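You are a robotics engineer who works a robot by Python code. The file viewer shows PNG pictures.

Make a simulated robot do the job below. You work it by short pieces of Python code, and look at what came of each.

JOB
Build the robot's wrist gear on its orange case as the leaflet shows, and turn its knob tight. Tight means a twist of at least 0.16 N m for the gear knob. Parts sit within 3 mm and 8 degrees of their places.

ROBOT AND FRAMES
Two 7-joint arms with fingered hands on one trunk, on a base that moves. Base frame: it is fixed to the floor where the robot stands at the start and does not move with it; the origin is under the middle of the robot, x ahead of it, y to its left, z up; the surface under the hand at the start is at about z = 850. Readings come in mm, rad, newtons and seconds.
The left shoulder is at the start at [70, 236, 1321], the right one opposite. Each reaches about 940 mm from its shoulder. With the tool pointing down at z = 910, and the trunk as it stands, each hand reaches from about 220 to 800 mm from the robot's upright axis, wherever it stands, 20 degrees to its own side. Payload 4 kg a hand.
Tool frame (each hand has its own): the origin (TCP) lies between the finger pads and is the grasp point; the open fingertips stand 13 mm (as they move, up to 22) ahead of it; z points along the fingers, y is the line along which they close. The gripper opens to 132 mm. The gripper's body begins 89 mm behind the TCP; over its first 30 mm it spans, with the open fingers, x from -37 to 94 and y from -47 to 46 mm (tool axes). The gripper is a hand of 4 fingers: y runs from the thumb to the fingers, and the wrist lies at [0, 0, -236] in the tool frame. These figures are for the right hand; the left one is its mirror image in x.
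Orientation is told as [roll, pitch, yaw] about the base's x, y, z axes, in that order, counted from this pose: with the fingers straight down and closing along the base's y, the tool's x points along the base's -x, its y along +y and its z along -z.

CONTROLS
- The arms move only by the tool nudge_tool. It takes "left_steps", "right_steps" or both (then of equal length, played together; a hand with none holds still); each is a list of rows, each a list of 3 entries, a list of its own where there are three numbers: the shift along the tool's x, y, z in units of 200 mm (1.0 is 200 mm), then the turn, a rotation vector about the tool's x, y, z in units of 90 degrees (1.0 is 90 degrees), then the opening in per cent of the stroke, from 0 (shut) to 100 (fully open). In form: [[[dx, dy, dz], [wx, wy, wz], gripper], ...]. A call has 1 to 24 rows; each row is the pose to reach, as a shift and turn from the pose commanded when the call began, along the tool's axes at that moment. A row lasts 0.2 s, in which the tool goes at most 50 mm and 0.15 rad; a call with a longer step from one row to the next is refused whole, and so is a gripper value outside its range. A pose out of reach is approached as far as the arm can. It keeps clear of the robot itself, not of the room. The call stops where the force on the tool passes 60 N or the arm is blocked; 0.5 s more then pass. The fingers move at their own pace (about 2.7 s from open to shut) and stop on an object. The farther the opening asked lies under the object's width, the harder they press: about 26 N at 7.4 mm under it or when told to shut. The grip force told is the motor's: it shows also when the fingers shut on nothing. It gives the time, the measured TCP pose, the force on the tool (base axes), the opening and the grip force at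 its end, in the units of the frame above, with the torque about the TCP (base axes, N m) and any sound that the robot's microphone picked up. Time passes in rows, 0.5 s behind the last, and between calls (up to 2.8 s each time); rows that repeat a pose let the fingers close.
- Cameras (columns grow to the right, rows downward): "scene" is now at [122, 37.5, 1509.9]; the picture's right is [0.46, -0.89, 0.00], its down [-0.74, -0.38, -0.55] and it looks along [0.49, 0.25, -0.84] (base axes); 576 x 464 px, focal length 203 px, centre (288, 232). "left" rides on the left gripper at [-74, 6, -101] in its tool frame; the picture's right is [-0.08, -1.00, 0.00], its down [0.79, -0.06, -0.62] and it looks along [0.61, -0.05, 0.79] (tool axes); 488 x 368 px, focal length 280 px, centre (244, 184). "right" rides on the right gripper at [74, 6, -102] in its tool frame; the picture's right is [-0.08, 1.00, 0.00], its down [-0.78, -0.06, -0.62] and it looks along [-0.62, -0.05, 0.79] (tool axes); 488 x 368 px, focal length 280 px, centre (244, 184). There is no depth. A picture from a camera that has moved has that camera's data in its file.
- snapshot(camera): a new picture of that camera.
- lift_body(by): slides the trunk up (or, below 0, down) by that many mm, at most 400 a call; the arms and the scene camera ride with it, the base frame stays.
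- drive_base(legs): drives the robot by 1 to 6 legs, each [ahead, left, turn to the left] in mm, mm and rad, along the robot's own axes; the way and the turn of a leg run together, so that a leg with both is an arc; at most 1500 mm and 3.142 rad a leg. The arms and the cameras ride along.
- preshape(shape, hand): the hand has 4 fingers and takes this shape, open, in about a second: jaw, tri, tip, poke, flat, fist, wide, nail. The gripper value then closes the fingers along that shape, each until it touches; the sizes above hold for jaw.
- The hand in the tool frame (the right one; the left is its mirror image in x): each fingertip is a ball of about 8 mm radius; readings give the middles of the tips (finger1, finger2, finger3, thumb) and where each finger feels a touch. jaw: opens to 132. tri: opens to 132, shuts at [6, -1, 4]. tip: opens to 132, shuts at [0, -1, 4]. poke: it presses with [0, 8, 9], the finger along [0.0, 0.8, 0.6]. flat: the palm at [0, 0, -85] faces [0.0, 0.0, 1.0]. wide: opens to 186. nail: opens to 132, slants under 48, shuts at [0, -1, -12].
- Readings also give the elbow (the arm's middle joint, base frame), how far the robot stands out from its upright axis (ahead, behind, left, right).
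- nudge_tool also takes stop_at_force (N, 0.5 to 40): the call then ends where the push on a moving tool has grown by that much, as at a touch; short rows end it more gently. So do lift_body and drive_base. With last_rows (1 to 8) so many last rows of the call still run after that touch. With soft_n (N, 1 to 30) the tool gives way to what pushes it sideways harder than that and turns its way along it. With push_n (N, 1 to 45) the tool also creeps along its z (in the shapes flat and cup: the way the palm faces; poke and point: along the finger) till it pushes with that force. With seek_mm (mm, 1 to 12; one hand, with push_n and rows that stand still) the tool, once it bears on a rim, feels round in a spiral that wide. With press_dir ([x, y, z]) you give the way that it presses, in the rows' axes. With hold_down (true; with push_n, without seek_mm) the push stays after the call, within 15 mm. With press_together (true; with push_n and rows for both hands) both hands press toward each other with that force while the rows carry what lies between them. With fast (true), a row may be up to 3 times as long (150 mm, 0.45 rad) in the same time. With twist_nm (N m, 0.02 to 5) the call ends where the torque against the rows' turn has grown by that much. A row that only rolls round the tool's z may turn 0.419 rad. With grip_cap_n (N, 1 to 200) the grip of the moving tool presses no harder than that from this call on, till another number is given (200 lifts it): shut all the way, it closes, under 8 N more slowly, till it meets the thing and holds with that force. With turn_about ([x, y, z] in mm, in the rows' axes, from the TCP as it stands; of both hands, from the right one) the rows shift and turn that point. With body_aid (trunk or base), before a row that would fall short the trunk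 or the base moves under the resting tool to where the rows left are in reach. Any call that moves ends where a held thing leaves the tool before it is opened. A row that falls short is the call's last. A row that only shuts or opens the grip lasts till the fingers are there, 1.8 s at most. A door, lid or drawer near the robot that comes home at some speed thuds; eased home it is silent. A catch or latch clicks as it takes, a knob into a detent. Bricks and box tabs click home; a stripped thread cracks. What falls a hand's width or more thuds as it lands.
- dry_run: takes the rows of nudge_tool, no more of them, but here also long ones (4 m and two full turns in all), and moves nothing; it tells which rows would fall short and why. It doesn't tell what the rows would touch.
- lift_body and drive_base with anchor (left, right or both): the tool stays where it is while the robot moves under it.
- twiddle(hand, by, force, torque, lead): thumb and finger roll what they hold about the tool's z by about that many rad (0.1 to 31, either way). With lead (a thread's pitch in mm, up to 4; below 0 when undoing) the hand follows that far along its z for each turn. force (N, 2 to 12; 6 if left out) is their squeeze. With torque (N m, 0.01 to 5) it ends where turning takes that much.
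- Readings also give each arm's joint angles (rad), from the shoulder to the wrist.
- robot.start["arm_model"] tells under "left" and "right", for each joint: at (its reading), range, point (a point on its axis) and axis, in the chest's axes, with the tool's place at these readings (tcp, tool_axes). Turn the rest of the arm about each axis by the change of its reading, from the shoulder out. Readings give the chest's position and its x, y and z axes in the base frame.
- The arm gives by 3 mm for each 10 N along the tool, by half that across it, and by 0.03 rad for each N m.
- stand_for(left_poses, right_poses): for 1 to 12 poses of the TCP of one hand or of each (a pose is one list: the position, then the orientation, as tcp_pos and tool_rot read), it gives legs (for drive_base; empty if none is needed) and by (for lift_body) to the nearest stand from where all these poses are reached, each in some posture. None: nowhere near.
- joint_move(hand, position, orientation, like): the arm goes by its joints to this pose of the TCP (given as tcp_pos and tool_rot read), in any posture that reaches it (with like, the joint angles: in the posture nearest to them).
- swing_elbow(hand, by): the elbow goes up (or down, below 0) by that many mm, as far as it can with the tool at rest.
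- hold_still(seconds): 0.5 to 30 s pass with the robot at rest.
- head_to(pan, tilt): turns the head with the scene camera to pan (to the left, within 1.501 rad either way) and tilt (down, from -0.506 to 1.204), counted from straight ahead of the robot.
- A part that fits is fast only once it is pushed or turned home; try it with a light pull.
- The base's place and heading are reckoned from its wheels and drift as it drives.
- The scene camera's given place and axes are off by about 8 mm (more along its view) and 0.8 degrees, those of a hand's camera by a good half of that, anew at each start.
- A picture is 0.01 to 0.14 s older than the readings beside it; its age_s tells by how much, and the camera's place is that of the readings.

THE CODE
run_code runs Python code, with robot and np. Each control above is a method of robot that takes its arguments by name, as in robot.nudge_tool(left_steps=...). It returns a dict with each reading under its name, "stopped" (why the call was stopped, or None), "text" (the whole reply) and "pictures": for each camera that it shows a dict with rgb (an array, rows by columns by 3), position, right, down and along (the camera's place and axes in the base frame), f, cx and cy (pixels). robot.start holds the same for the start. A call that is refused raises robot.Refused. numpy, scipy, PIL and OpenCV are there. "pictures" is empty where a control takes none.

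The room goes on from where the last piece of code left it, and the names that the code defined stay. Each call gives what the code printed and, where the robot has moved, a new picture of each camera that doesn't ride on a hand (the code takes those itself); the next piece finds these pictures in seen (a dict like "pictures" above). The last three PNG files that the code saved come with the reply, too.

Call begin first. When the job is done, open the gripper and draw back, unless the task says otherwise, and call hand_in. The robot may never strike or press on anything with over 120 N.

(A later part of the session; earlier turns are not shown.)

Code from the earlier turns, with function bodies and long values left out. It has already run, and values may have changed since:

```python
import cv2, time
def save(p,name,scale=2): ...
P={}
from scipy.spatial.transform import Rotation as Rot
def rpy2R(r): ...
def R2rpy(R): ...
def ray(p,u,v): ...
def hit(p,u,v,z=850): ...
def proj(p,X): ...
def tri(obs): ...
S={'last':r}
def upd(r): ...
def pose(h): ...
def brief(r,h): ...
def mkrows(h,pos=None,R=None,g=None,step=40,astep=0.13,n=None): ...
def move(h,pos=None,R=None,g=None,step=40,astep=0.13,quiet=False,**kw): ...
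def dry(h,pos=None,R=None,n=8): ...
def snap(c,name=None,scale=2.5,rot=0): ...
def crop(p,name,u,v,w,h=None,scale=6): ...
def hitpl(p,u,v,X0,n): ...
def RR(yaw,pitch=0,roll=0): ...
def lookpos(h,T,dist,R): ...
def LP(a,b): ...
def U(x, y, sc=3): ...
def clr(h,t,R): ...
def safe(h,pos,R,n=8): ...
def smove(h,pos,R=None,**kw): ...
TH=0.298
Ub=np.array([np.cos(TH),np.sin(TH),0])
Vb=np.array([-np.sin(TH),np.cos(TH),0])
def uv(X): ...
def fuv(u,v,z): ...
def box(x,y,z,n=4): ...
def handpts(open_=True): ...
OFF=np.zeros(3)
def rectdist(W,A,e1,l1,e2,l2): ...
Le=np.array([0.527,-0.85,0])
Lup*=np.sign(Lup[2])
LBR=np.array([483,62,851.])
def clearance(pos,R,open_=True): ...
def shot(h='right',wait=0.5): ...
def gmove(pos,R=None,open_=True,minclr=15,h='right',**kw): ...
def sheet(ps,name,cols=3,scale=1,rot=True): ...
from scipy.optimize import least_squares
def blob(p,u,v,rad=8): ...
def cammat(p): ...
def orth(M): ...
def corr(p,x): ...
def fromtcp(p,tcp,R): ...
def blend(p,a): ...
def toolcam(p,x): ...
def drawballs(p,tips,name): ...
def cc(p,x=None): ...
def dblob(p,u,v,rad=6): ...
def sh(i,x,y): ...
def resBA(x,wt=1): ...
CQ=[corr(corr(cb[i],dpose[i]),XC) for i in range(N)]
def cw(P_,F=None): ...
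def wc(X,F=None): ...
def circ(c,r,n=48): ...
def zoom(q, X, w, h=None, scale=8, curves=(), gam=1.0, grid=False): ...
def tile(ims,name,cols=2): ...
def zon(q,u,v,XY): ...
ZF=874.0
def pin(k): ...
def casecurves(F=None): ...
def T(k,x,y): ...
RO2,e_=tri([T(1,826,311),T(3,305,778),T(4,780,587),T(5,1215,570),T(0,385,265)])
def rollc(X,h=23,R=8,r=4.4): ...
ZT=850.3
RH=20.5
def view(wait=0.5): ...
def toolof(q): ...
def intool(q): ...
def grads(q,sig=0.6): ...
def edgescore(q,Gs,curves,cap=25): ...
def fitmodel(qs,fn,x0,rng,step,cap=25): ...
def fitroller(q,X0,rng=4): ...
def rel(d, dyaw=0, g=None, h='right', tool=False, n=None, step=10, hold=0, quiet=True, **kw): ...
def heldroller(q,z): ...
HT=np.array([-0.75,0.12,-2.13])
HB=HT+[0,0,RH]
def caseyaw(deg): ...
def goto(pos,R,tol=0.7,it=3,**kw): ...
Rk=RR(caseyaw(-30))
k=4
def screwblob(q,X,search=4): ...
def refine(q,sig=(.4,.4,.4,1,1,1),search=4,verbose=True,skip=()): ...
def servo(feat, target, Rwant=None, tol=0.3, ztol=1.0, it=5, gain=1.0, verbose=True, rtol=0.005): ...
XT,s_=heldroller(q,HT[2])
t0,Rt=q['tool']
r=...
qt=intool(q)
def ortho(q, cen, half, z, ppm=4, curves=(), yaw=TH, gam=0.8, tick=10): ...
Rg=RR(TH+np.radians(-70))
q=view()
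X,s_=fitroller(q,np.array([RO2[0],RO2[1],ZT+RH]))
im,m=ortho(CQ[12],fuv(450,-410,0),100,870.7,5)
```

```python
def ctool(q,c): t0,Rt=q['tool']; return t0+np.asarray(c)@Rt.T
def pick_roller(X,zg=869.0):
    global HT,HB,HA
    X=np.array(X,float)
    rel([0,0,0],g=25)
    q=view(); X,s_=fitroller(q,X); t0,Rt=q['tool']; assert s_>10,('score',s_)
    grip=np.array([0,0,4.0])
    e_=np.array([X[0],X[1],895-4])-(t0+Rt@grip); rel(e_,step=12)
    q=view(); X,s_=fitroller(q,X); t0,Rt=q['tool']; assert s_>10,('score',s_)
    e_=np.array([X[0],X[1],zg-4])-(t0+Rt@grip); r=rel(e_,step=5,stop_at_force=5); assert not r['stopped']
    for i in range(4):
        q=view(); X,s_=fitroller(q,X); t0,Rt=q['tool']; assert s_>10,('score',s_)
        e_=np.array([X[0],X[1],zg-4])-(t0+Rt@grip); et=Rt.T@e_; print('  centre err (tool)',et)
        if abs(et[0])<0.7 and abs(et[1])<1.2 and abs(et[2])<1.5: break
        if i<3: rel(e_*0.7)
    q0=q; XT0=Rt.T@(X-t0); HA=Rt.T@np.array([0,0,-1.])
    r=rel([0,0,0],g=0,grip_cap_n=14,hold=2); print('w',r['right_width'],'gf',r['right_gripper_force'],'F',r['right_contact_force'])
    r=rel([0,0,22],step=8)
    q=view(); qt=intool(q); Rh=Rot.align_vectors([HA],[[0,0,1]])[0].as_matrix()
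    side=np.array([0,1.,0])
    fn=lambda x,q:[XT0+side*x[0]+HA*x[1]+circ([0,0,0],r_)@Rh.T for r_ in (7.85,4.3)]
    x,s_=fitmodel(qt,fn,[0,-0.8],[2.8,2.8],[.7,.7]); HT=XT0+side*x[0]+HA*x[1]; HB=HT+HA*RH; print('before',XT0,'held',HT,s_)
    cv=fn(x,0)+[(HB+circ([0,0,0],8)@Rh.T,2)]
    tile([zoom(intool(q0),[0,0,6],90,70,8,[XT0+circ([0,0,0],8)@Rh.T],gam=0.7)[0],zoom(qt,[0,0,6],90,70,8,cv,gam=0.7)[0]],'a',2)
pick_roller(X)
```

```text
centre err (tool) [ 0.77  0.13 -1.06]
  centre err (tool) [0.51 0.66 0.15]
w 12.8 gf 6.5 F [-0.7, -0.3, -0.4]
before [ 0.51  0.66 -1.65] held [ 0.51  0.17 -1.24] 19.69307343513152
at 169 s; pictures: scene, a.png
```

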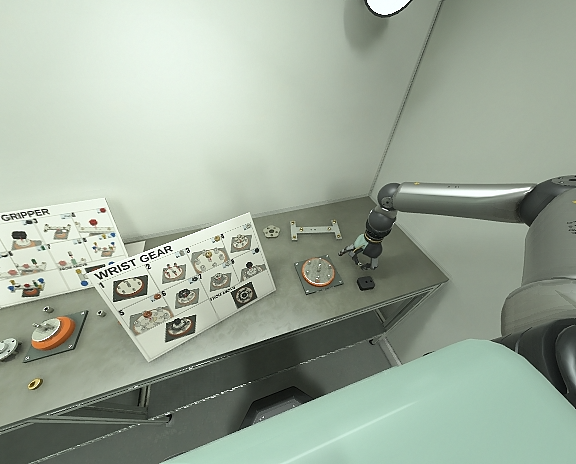

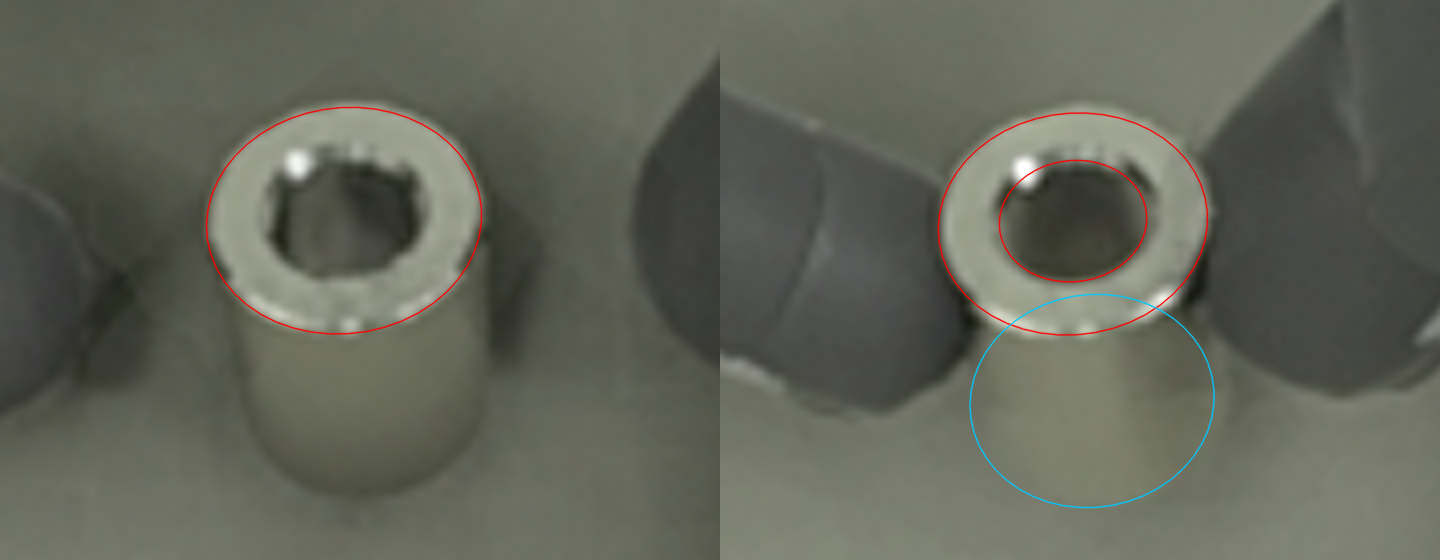

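```python
def over_pin(k,yawdeg,Rtilt=np.eye(3)):
    global Rk,kk
    kk=k
    p0,R_=pose('right')
    if p0[2]<955: rel([0,0,958-p0[2]],step=20)
    Rh=Rot.align_vectors([[0,0,1]],[HA])[0].as_matrix()
    Rk=RR(caseyaw(yawdeg))@Rh
    tgt=cw(pin(k))+[0,0,10]-Rk@HB
    p0,R_=pose('right'); y0=np.degrees(R2rpy(R_)[2]-caseyaw(0))
    if abs(yawdeg-y0)>150: goto((p0+tgt+[0,0,36])/2,RR(caseyaw((y0+yawdeg)/2))@Rh,it=0)
    goto(tgt+[0,0,36],Rk,it=0)
    goto(tgt,Rk,step=15,it=1)
    q,e_=servo(HB,cw(pin(k))+[0,0,3],None,tol=0.45,gain=0.75,it=6)
    print('tilt',Rot.from_matrix(Rk@q['tool'][1].T).as_rotvec()*1000)
    Rh2=Rh.T
    tile([zoom(q,(244,184),488,368,2.5,casecurves()+[(ctool(q,HB+circ([0,0,0],8.1)@Rh2.T),2),(ctool(q,HT+circ([0,0,0],8.1)@Rh2.T),0)],gam=0.8)[0]],'a',1)
    return q
q=over_pin(0,90); print(q['w'])
```

```text
err [-1.2   1.02 -8.15] w [0. 0. 0.] n 3
  err [-0.12  0.46 -1.4 ] w [0. 0. 0.] n 3
  err [ 0.03 -0.19 -0.62] w [0. 0. 0.] n 3
tilt [7.   1.51 6.43]
12.0
at 180 s; pictures: scene, a.png
```

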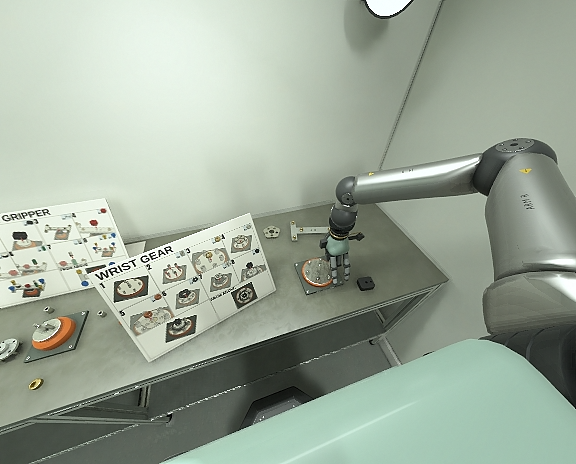

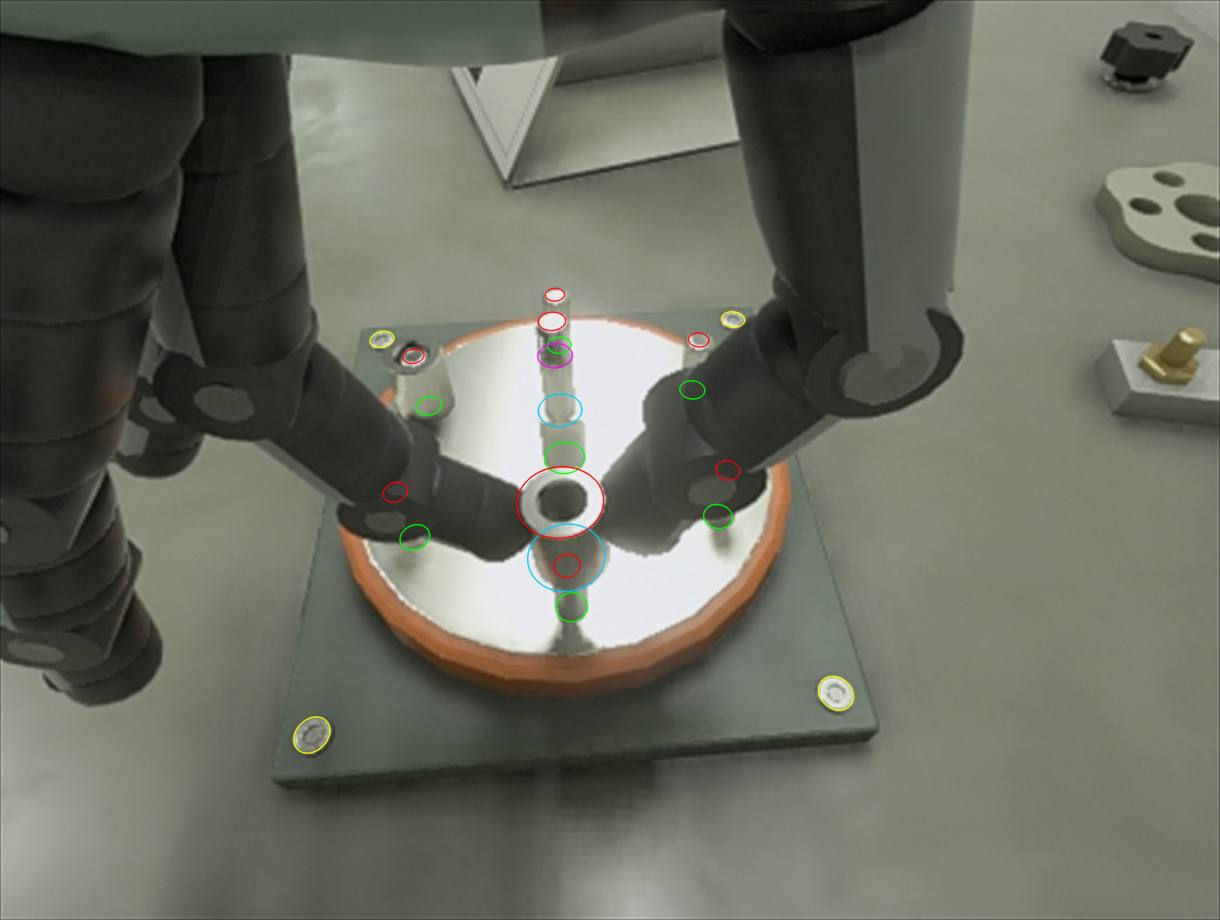

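```python
def depth(k,verbose=True):
    q=refine(view(),verbose=False); d=wc(ctool(q,HB))-pin(k)
    if verbose: print('bottom vs pin top',d,'F',S['last']['right_mean force'])
    return q,d
def insert_roller(k):
    r=rel([0,0,-10],step=1.5,stop_at_force=3.5)
    q,d=depth(k)
    if d[2]>-1.5:
        print('not in'); tile([zoom(q,q['tool'][0],160,120,8,casecurves(),gam=0.7)[0]],'a',1); return False
    for i in range(4):
        pd=list(map(float,HA))
        r=rel([0,0,0],hold=8,push_n=6,press_dir=pd); F=r.get('right_mean force'); print('  F',F)
        dz=d[2]; q,d=depth(k)
        if d[2]<-19.3 or abs(d[2]-dz)<1: break
    if d[2]>-18.5:
        print('stuck'); tile([zoom(q,q['tool'][0],160,120,8,casecurves(),gam=0.7)[0]],'a',1); return False
    rel([0,0,0],g=19,hold=1); rel([0,0,50],step=10)
    q=refine(view()); top=cw(pin(k)*[1,1,0]+[0,0,ZF+RH])
    X,s_=fitroller(q,top,2); print(wc(X)-pin(k),s_)
    tile([zoom(q,cw(pin(k)),200,150,6,rollc(top,RH),gam=0.7)[0]],'a',1); return True
insert_roller(0)
```

```text
bottom vs pin top [ 0.41 -0.36 -5.68] F [-0.92, 0.03, -0.02]
  F [-0.98, 0.4, 1.03]
bottom vs pin top [ -0.45   0.01 -22.06] F [-0.92, 0.95, 3.88]
screws [1, 2, 3] res 0.045 shift [ 0.07 -0.05  0.37]
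[ 0.41 -0.04  0.6 ] 14.13259500236917
at 190 s; pictures: scene, a.png
```

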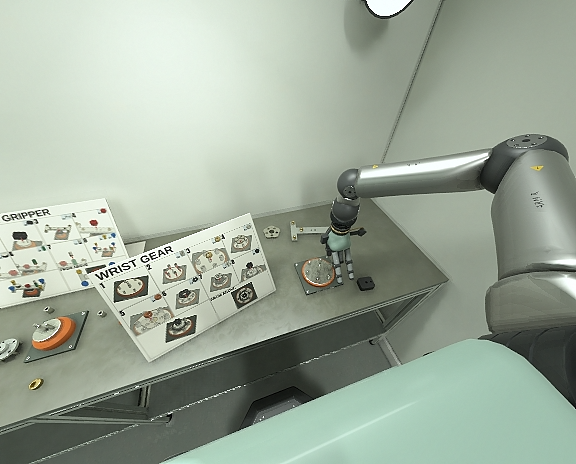

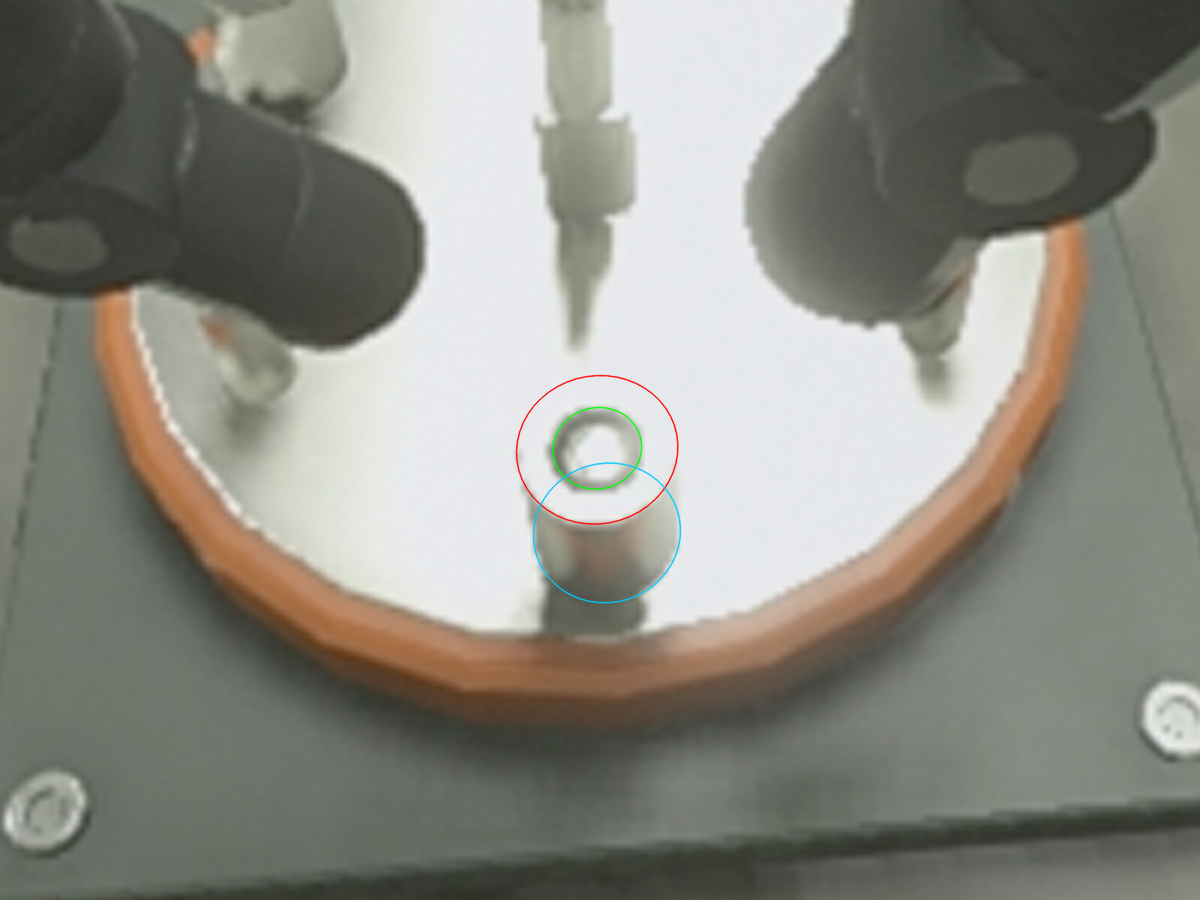

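```python
def base():
    x,y,a=S['last']['robot x, y, heading']; X=uv(np.array([x,y,0])); return X[0],X[1],a-TH
def local(f,l,z):
    x,y,a=S['last']['robot x, y, heading']; return np.array([x+f*np.cos(a)-l*np.sin(a),y+f*np.sin(a)+l*np.cos(a),z])
def drive_to(u,v,hd,turnfirst=False):
    u0,v0,h0=base(); legs=[]
    hh=hd if turnfirst else h0
    du,dv=u-u0,v-v0; tr=[float(du*np.cos(hh)+dv*np.sin(hh)),float(-du*np.sin(hh)+dv*np.cos(hh)),0.0]
    tn=[0,0,float(hd-h0)]
    legs=[l for l in ([tn,tr] if turnfirst else [tr,tn]) if abs(l[0])+abs(l[1])>3 or abs(l[2])>0.012]
    if legs:
        r=upd(robot.drive_base(legs=legs)); print('base',np.round(base(),3),r['stopped'])
        if r['stopped']: print(r['text'])
def carry(Rh=np.eye(3),z=1180):
    a=S['last']['robot x, y, heading'][2]
    goto(local(390,-270,z),RR(a)@Rh,it=0)
rel([0,0,60],step=20)
carry()
print(uv(np.array(S['last']['right_elbow'])),S['last']['stands out'])
drive_to(-5,430,0)
upd(robot.head_to(pan=0.0,tilt=0.75));
```

```text
[ 209.27 -503.22 1511.2 ] [440.0, 288.0, 649.0, 577.0]
base [ -0.52 429.17  -0.02] None
at 198 s; pictures: scene
```

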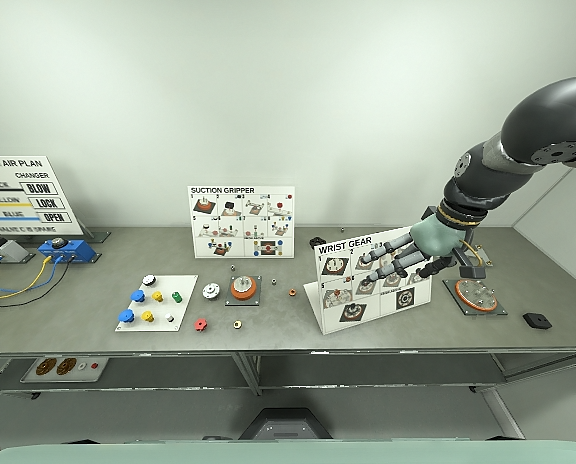

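```python
rel([0,0,0],g=100)
Rl=RR(0.556,-0.25)
for nm,T_,d in [('a',LP(0.2,0.62),215),('b',LP(0.22,0.3),205)]:
    t=lookpos('right',T_,d,Rl); print(uv(t),clearance(t,Rl))
    gmove(t,Rl,quiet=True,minclr=25)
    q=view(); P['LL'+nm]=q
    tile([zoom(q,(244,184),330,300,4.4)[0]],nm,1)
```

```text
[ 420.92  240.31 1072.72] {'leaf': 75, 'leaf2': 350, 'wall': 422, 'rwall': 872, 'table': 207}
[385.18 221.43 983.44] {'leaf': 61, 'leaf2': 339, 'wall': 458, 'rwall': 853, 'table': 118}
at 204 s; pictures: scene, a.png, b.png
```

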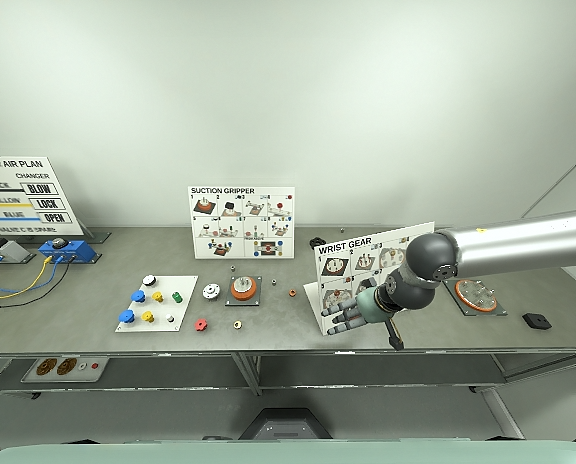

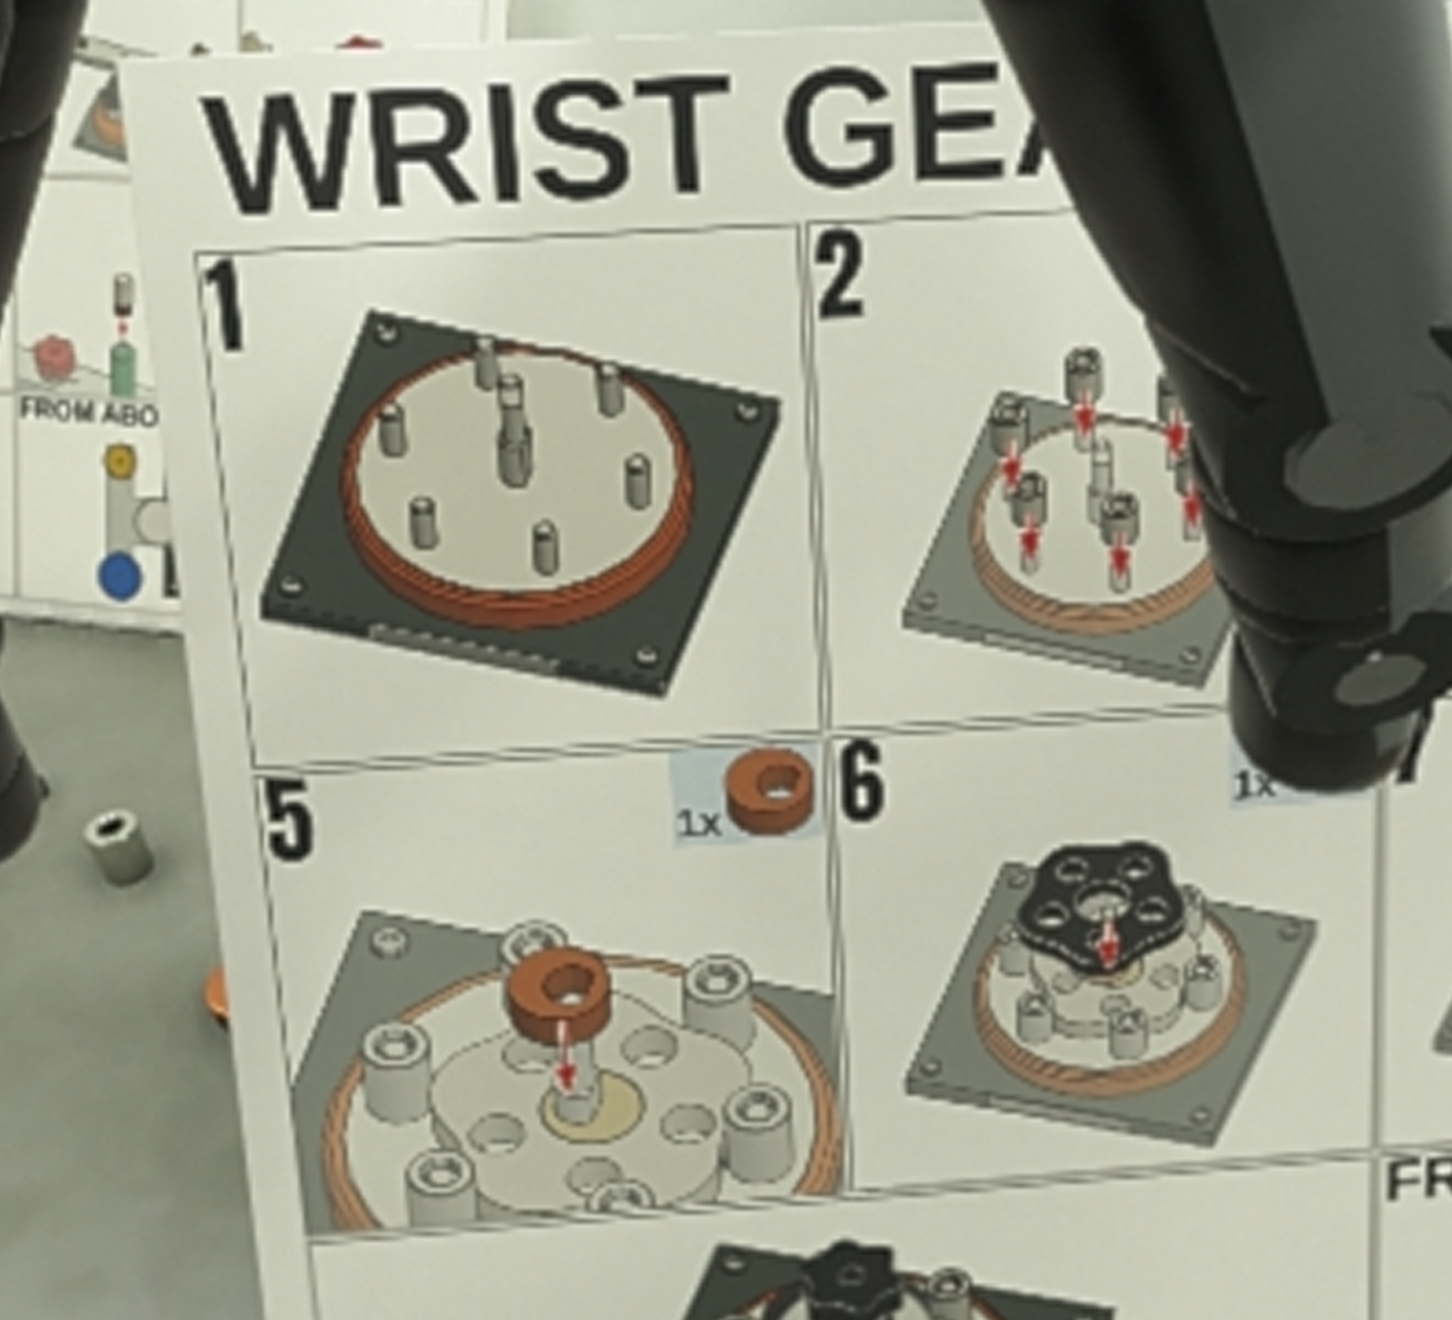

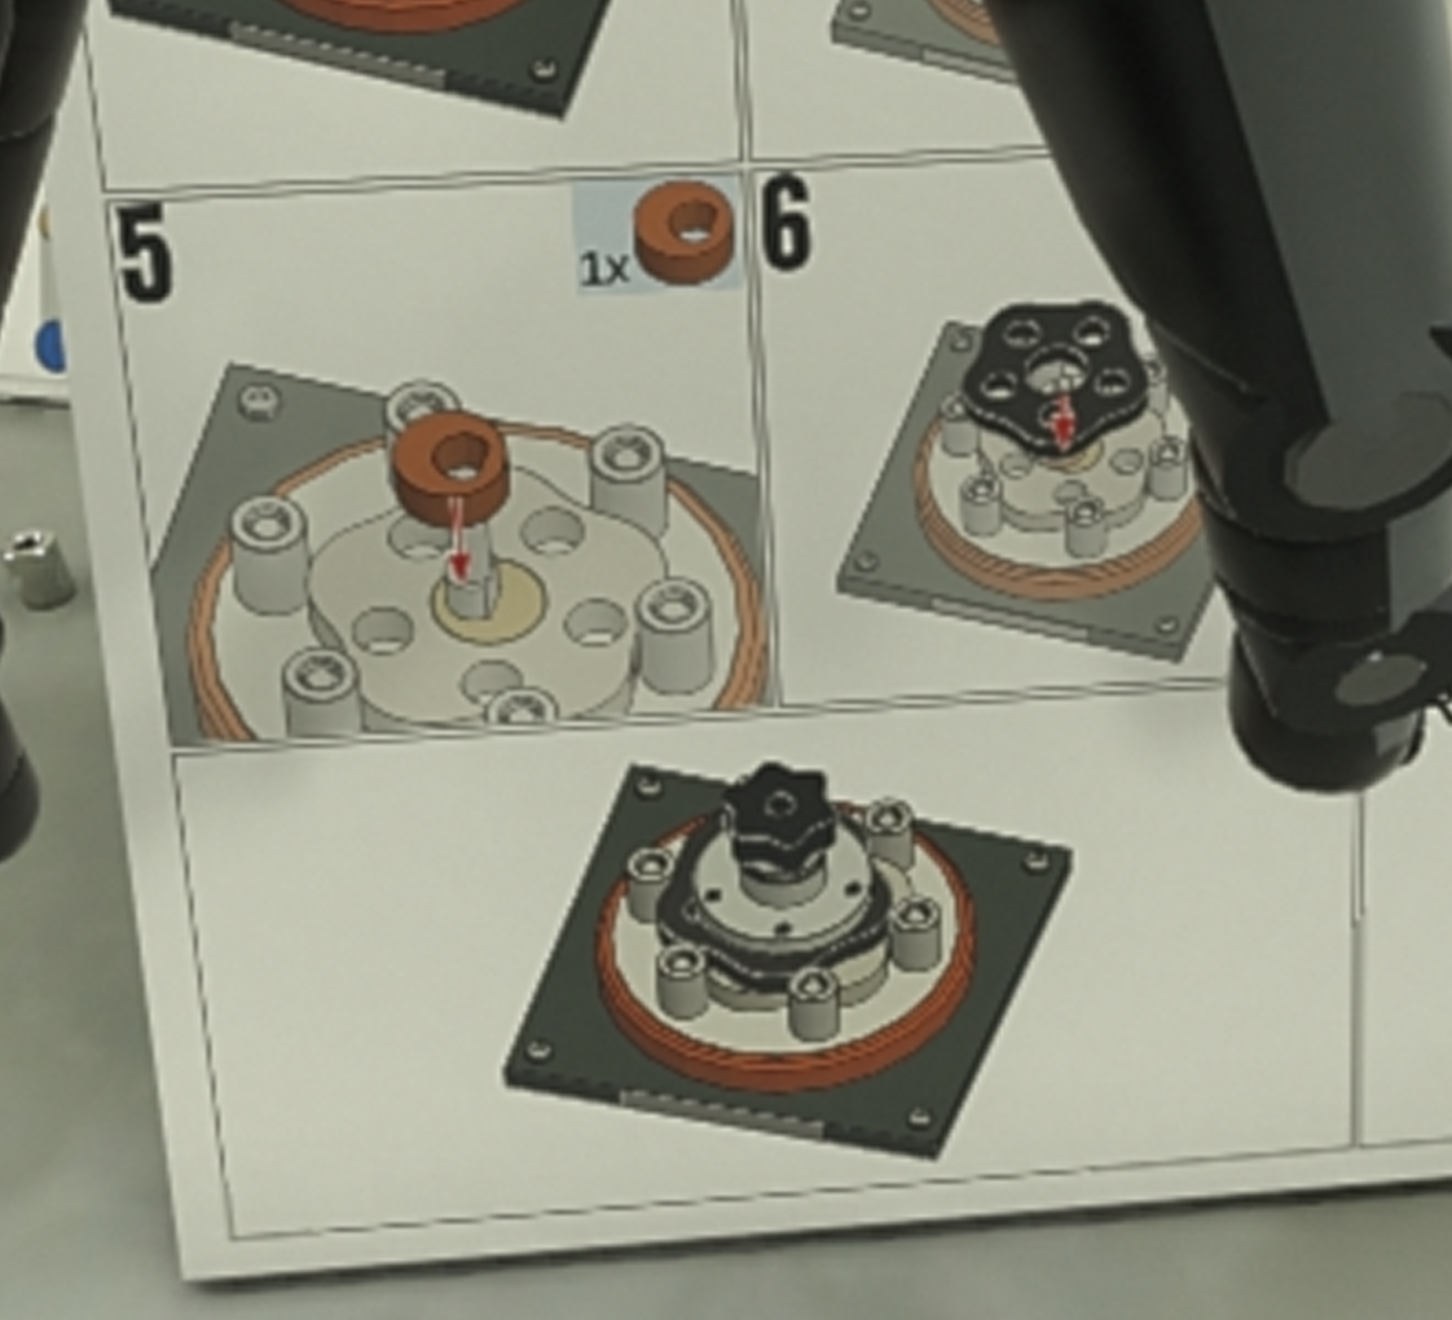

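```python
gmove(fuv(370,200,1080),RR(TH),quiet=True)
rel([0,0,0],g=25)
carry()
drive_to(-5,330,np.pi/4)
upd(robot.head_to(pan=-0.9,tilt=0.75))
print(uv(pose('right')[0]),uv(np.array(S['last']['right_elbow'])))
for T_,R_ in [(fuv(700,170,1160),RR(TH+0.3)),(fuv(760,170,1160),RR(TH+0.3)),(fuv(760,170,1160),RR(TH-0.8))]:
    print(clearance(T_,R_,False),safe('right',T_,R_))
```

```text
base [ -2.27 329.8    0.79] None
[ 460.83  414.57 1180.8 ] [ 497.93  121.88 1505.5 ]
right hand would fall short: row 3, 4, 5, 6, 7, 8 (row 3: joint 3, 5 at its end (1 is at the shoulder); short by 29.0 mm and 0.035 rad; another posture of the arm reaches the last pose; with body_aid the robot looks for a place from which the rows are in reach)
right fingertips at the last pose, as now bent (base frame): [[542.0, 437.0, 1170.0], [605.0, 387.0, 1154.0], [580.0, 464.0, 1170.0], [633.0, 345.0, 1156.0]]
{'leaf': 94, 'leaf2': 190, 'wall': 119, 'rwall': 826, 'table': 312} False
right hand would fall short: row 3, 4, 5, 6, 7, 8 (row 3: joint 3, 5 at its end (1 is at the shoulder); short by 36.0 mm and 0.052 rad; another posture of the arm reaches the last pose; with body_aid the robot looks for a place from which the rows are in reach)
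right fingertips at the last pose, as now bent (base frame): [[600.0, 455.0, 1170.0], [662.0, 404.0, 1154.0], [637.0, 482.0, 1170.0], [690.0, 363.0, 1156.0]]
{'leaf': 145, 'leaf2': 151, 'wall': 59, 'rwall': 826, 'table': 312} False
right hand would fall short: row 3, 4, 5, 6, 7, 8 (row 3: joint 3, 5 at its end (1 is at the shoulder); short by 42.0 mm and 0.175 rad; another posture of the arm reaches the last pose; with body_aid the robot looks for a place from which the rows are in reach)
right fingertips at the last pose, as now bent (base frame): [[704.0, 484.0, 1170.0], [687.0, 405.0, 1154.0], [745.0, 463.0, 1170.0], [663.0, 362.0, 1156.0]]
{'leaf': 129, 'leaf2': 136, 'wall': 23, 'rwall': 828, 'table': 312} False
at 214 s; pictures: scene
```

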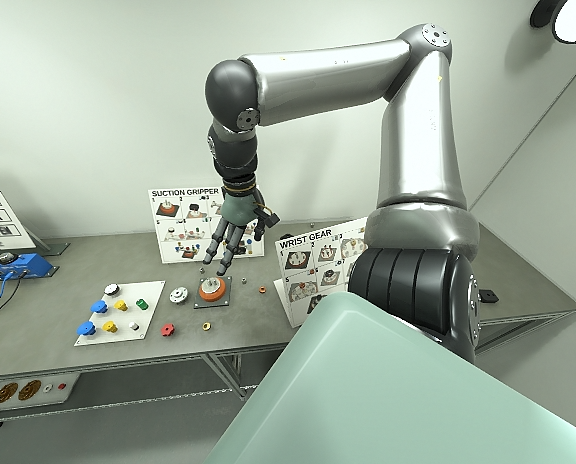

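```python
AM=robot.start['arm_model']['right']; QA=np.array(AM['at']); QR=np.array(AM['range']); AP=np.array(AM['point']); AX=np.array(AM['axis']); AX/=np.linalg.norm(AX,axis=1)[:,None]
TA=np.array(AM['tool_axes']).T
def fkc(qq):
    R=np.eye(3); t=np.zeros(3); pts=[]
    for i in range(7):
        pts.append(R@AP[i]+t)
        Ri=Rot.from_rotvec(AX[i]*(qq[i]-QA[i])).as_matrix(); t=t+R@(AP[i]-Ri@AP[i]); R=R@Ri
    return R@np.array(AM['tcp'])+t,R@TA,np.array(pts)
def chest(): r=S['last']; return np.array(r['chest position']),np.array(r['chest axes']).T
def fk(qq,ch=None):
    c,A=ch or chest(); t,R,pts=fkc(qq); return c+A@t,A@R,pts@A.T+c
qq=np.array(S['last']['right_joint angles']); t_,R_,pts=fk(qq); print(qq,t_,pose('right')[0],R2rpy(orth(R_)),S['last']['right_tool_rot']); print(np.array([uv(x) for x in pts]))
def mkchest(u,v,hd,z): 
    A=Rot.from_euler('z',TH+hd).as_matrix(); return fuv(u,v,z)+A@[4.5,1,0],A
def ik(pos,R,q0,ch=None,wmid=0.02):
    mid=QR.mean(1); half=(QR[:,1]-QR[:,0])/2
    def f(x):
        t,Rr,_=fk(x,ch); return np.r_[(t-pos)/2,Rot.from_matrix(orth(Rr)@R.T).as_rotvec()*150,wmid*((x-mid)/half)**3*10,0.01*(x-q0)]
    so=least_squares(f,np.clip(q0,QR[:,0]+.03,QR[:,1]-.03),bounds=(QR[:,0]+.02,QR[:,1]-.02)); return so.x,np.linalg.norm(so.fun[:6])
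def armclear(qq,ch=None):
    t,R,pts=fk(qq,ch); W=np.vstack([np.linspace(pts[i],pts[i+1],12) for i in (2,3,4)])-OFF
    return dict(leaf=round(rectdist(W,LBR,-Le,425,Lup,305)-55),wall=round(886-(W@Ub).max()-55),rwall=round((W@Vb).min()+725-60))
for hd,bv in [(0,400),(0.4,380),(0.785,330),(0.785,200)]:
  for cz in [1455,1325]:
    ch=mkchest(0,bv,hd,cz); out=[]
    for T_,R_ in [(fuv(700,170,1150),RR(TH+0.3)),(fuv(711,180,869),RR(TH+0.3)),(fuv(859,145,869),RR(TH+0.3,-0.26)),(fuv(800,145,1000),RR(TH+0.3,-0.26))]:
        x,e_=ik(T_,R_,qq,ch); out.append((round(e_,1),np.round(x,1).tolist(),armclear(x,ch)['leaf']))
    print(hd,bv,cz); [print('    ',o) for o in out]
```

```text
[ 2.56  0.95 -2.17  2.31 -1.4   0.55  1.24] [ 319.09  527.25 1181.73] [ 318.8  531.6 1180.8] [ 0.   -0.    1.09] [-0.001, -0.001, 1.088]
[[ 159.76  261.98 1331.6 ]
 [ 211.95  210.5  1331.45]
 [ 295.66  174.59 1382.15]
 [ 498.79  120.26 1508.2 ]
 [ 422.51  390.66 1484.72]
 [ 459.49  409.31 1418.03]
 [ 459.63  409.54 1363.03]]
0 400 1455
     (np.float64(0.0), [1.8, 0.2, -2.3, 0.8, -1.2, 0.6, 0.3], 245)
     (np.float64(15.9), [1.2, -0.0, -2.5, 0.3, -0.7, 0.7, 0.5], 29)
     (np.float64(47.8), [1.2, 0.1, -2.5, 0.2, -0.3, 0.5, 0.6], 24)
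     (np.float64(5.3), [1.4, 0.1, -2.5, 0.2, -0.6, 0.7, 0.5], 123)
0 400 1325
     (np.float64(0.0), [2.0, 0.1, -2.5, 0.8, -1.2, 1.0, 0.3], 245)
     (np.float64(0.0), [1.5, 0.0, -2.5, 0.4, -0.9, 0.8, 0.4], 29)
     (np.float64(27.8), [1.4, 0.1, -2.5, 0.2, -0.5, 0.7, 0.6], 8)
     (np.float64(0.0), [1.6, 0.1, -2.4, 0.4, -0.9, 0.7, 0.4], 132)
0.4 380 1455
     (np.float64(0.0), [2.0, 0.9, -2.2, 1.4, -1.3, 0.3, 0.5], 245)
     (np.float64(0.0), [1.1, 0.7, -1.7, 0.7, -1.0, 0.1, 0.2], 72)
     (np.float64(13.9), [1.1, 0.5, -2.5, 0.2, -0.2, 0.7, 0.8], 42)
     (np.float64(0.0), [1.3, 0.9, -1.6, 0.9, -1.0, -0.0, 0.1], 132)
0.4 380 1325
     (np.float64(0.0), [2.3, 0.8, -2.5, 1.4, -1.4, 0.5, 0.5], 245)
     (np.float64(0.0), [1.5, 0.9, -1.9, 1.1, -1.2, 0.1, 0.4], 62)
     (np.float64(0.0), [1.4, 0.6, -2.2, 0.4, -0.8, 0.6, 0.3], 50)
     (np.float64(0.0), [1.7, 1.0, -1.9, 1.1, -1.2, 0.1, 0.3], 132)
0.785 330 1455
     (np.float64(14.8), [2.4, 1.5, -2.5, 1.5, -1.4, 0.1, 0.5], 238)
     (np.float64(0.0), [0.8, 1.2, -1.4, 1.1, -0.9, 0.0, 0.4], 74)
     (np.float64(0.0), [0.9, 1.0, -1.7, 0.5, -0.6, 0.4, 0.2], 88)
     (np.float64(0.0), [0.7, 1.5, -1.2, 1.3, -0.9, -0.0, 0.3], 132)
0.785 330 1325
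     (np.float64(55.1), [2.5, 1.3, -2.5, 1.4, -1.4, 0.3, 0.5], 223)
     (np.float64(0.0), [1.1, 1.4, -1.5, 1.4, -1.2, -0.0, 0.5], 67)
     (np.float64(0.0), [1.0, 1.3, -1.4, 0.9, -1.0, 0.1, 0.1], 66)
     (np.float64(0.0), [-0.2, 1.9, -0.3, 1.5, -0.8, 0.2, 0.6], 132)
0.785 200 1455
     (np.float64(0.0), [2.1, 1.3, -2.2, 1.6, -1.4, 0.1, 0.8], 245)
     (np.float64(0.0), [1.0, 1.0, -1.6, 1.1, -1.0, -0.0, 0.6], 74)
     (np.float64(0.0), [1.0, 0.8, -1.7, 0.4, -0.7, 0.2, 0.3], 87)
     (np.float64(0.0), [1.1, 1.3, -1.5, 1.3, -1.0, -0.2, 0.5], 132)
0.785 200 1325
     (np.float64(13.0), [2.5, 1.1, -2.5, 1.6, -1.4, 0.4, 0.8], 234)
     (np.float64(0.0), [1.4, 1.2, -1.8, 1.4, -1.2, 0.0, 0.7], 70)
     (np.float64(0.0), [1.2, 1.1, -1.5, 1.0, -1.0, -0.1, 0.3], 64)
     (np.float64(0.0), [1.7, 1.4, -1.8, 1.5, -1.3, -0.1, 0.6], 132)
at 214 s; pictures: none, as the robot has not moved
```

```python
def trunk_to(z):
    dz=z-S['last']['chest position'][2]
    if abs(dz)>5: upd(robot.lift_body(by=float(dz)))
trunk_to(1450)
drive_to(0,200,np.pi/4)
def report():
    qq=np.array(S['last']['right_joint angles']); print('tcp',uv(pose('right')[0]),'q',qq,'elbow',uv(np.array(S['last']['right_elbow'])),armclear(qq),clearance(*pose('right'),False),'chest',S['last']['chest position'][2])
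goto(fuv(560,230,1180),RR(TH+0.6),it=0); report()
goto(fuv(700,170,1140),RR(TH+0.3),it=0); report()
q=view(); Q1=q
tile([zoom(q,(244,184),488,368,3,gam=0.9)[0]],'a',1)
```

```text
base [ -7.46 200.84   0.79] None
tcp [ 561.33  231.91 1179.2 ] q [ 2.37  1.17 -2.4   2.13 -1.37  0.21  1.05] elbow [ 521.64  -45.46 1543.3 ] {'leaf': 252, 'wall': 272, 'rwall': 614} {'leaf': 71, 'leaf2': 302, 'wall': 259, 'rwall': 890, 'table': 331} chest 1447.7
tcp [ 698.29  172.06 1139.4 ] q [ 2.17  1.22 -2.37  1.61 -1.34  0.19  0.82] elbow [ 528.42  -49.95 1508.5 ] {'leaf': 235, 'wall': 132, 'rwall': 613} {'leaf': 82, 'leaf2': 182, 'wall': 121, 'rwall': 829, 'table': 291} chest 1449.6
at 222 s; pictures: scene, a.png
```

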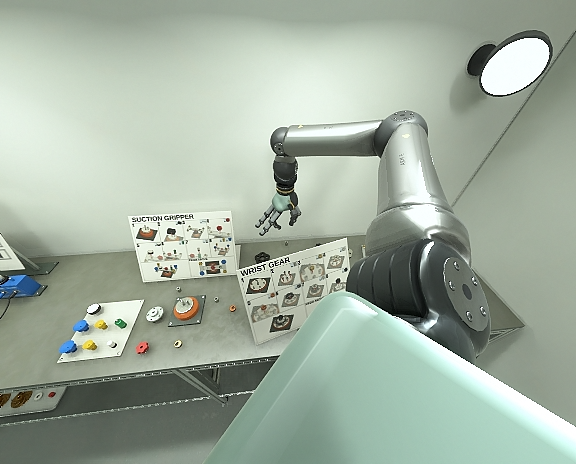

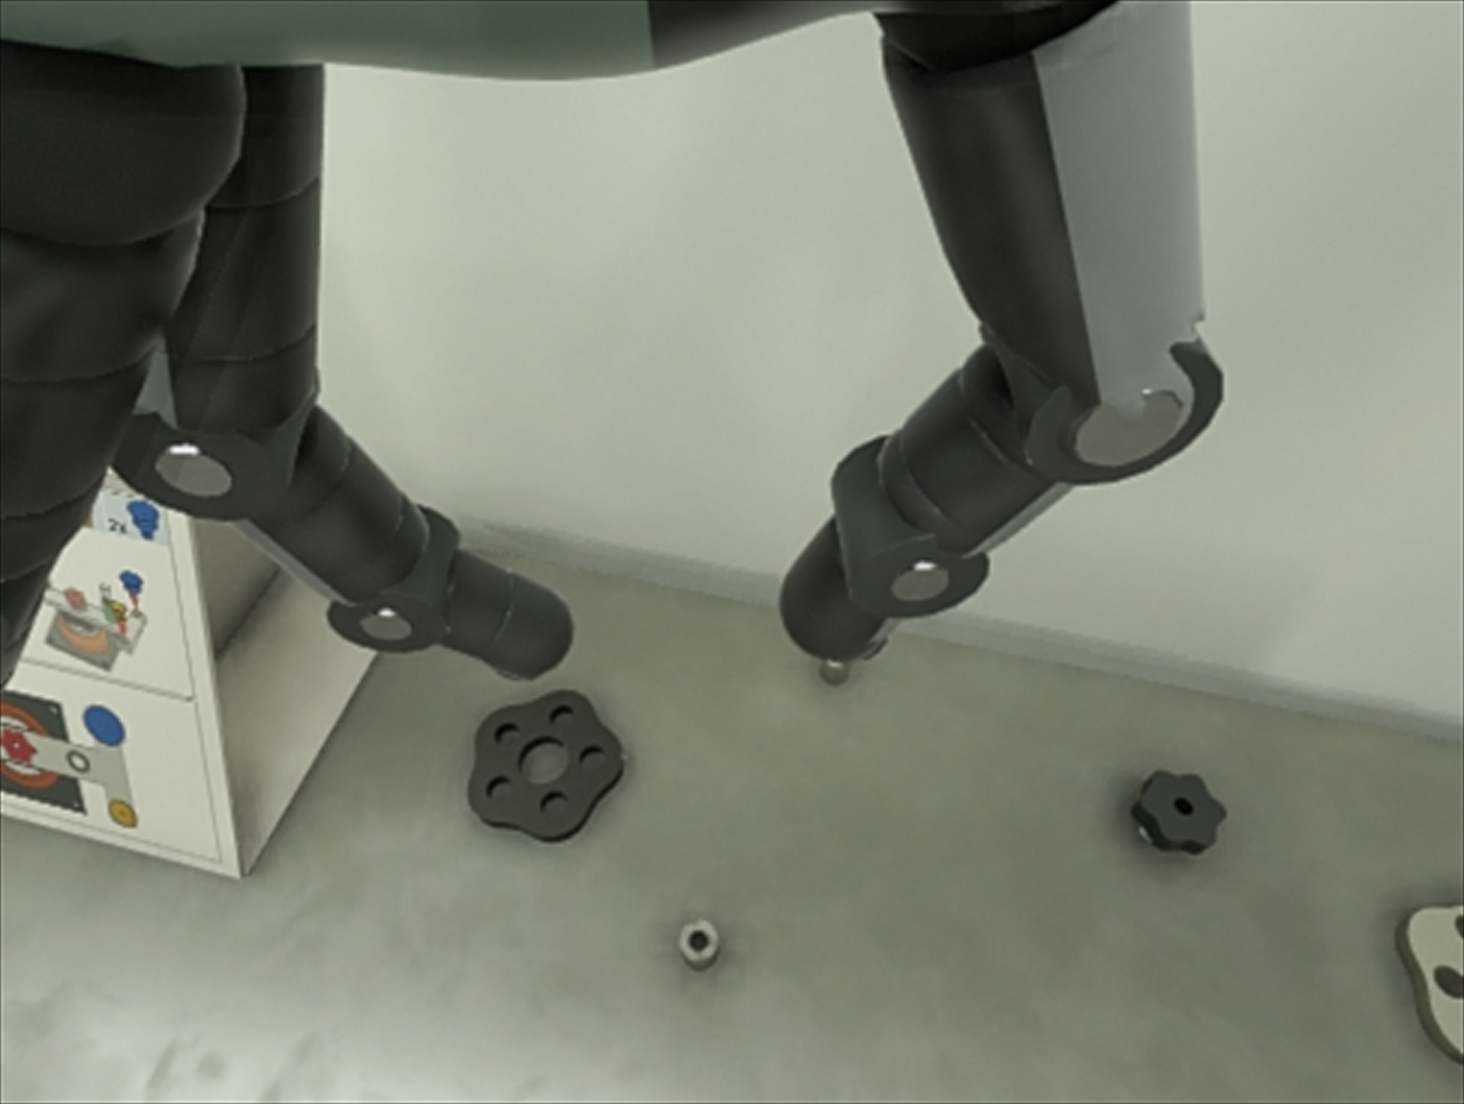

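```python
for n,(x,y,z) in dict(r4=(699,939,870.8),bd=(545,760,860),knob=(1183,805,880),sBR=(241,878,851),w1=(620,585,850),w2=(1400,745,850),r3=(833,672,851)).items(): print(n,uv(hit(q,*U(x,y),z)))
goto(fuv(760,150,980),RR(TH+0.3),it=0,step=25); report()
q=view(); Q2=q
tile([zoom(q,(244,184),488,368,3,gam=0.9)[0]],'a',1)
goto(fuv(760,90,970),RR(TH+1.3),it=0,step=25); report()
q=view(); Q3=q
tile([zoom(q,(244,184),488,368,3,gam=0.9)[0]],'b',1)
```

```text
r4 [710.44 181.37 870.8 ]
bd [774.48 276.97 860.  ]
knob [813.15 -16.53 880.  ]
sBR [691.06 395.31 851.  ]
w1 [890.23 277.39 850.  ]
w2 [ 886.45 -139.57  850.  ]
r3 [861.15 147.35 851.  ]
tcp [758.2  148.11 980.  ] q [ 1.58  1.1  -2.17  1.19 -1.02  0.22  0.64] elbow [ 550.42    2.61 1431.9 ] {'leaf': 142, 'wall': 73, 'rwall': 664} {'leaf': 71, 'leaf2': 129, 'wall': 61, 'rwall': 804, 'table': 132} chest 1447.5
tcp [760.41  91.26 971.2 ] q [ 1.51  1.21 -2.1   1.17 -1.02  0.19 -0.49] elbow [ 537.11  -33.27 1424.  ] {'leaf': 125, 'wall': 73, 'rwall': 628} {'leaf': 80, 'leaf2': 241, 'wall': 57, 'rwall': 720, 'table': 123} chest 1448.3
at 228 s; pictures: scene, a.png, b.png
```

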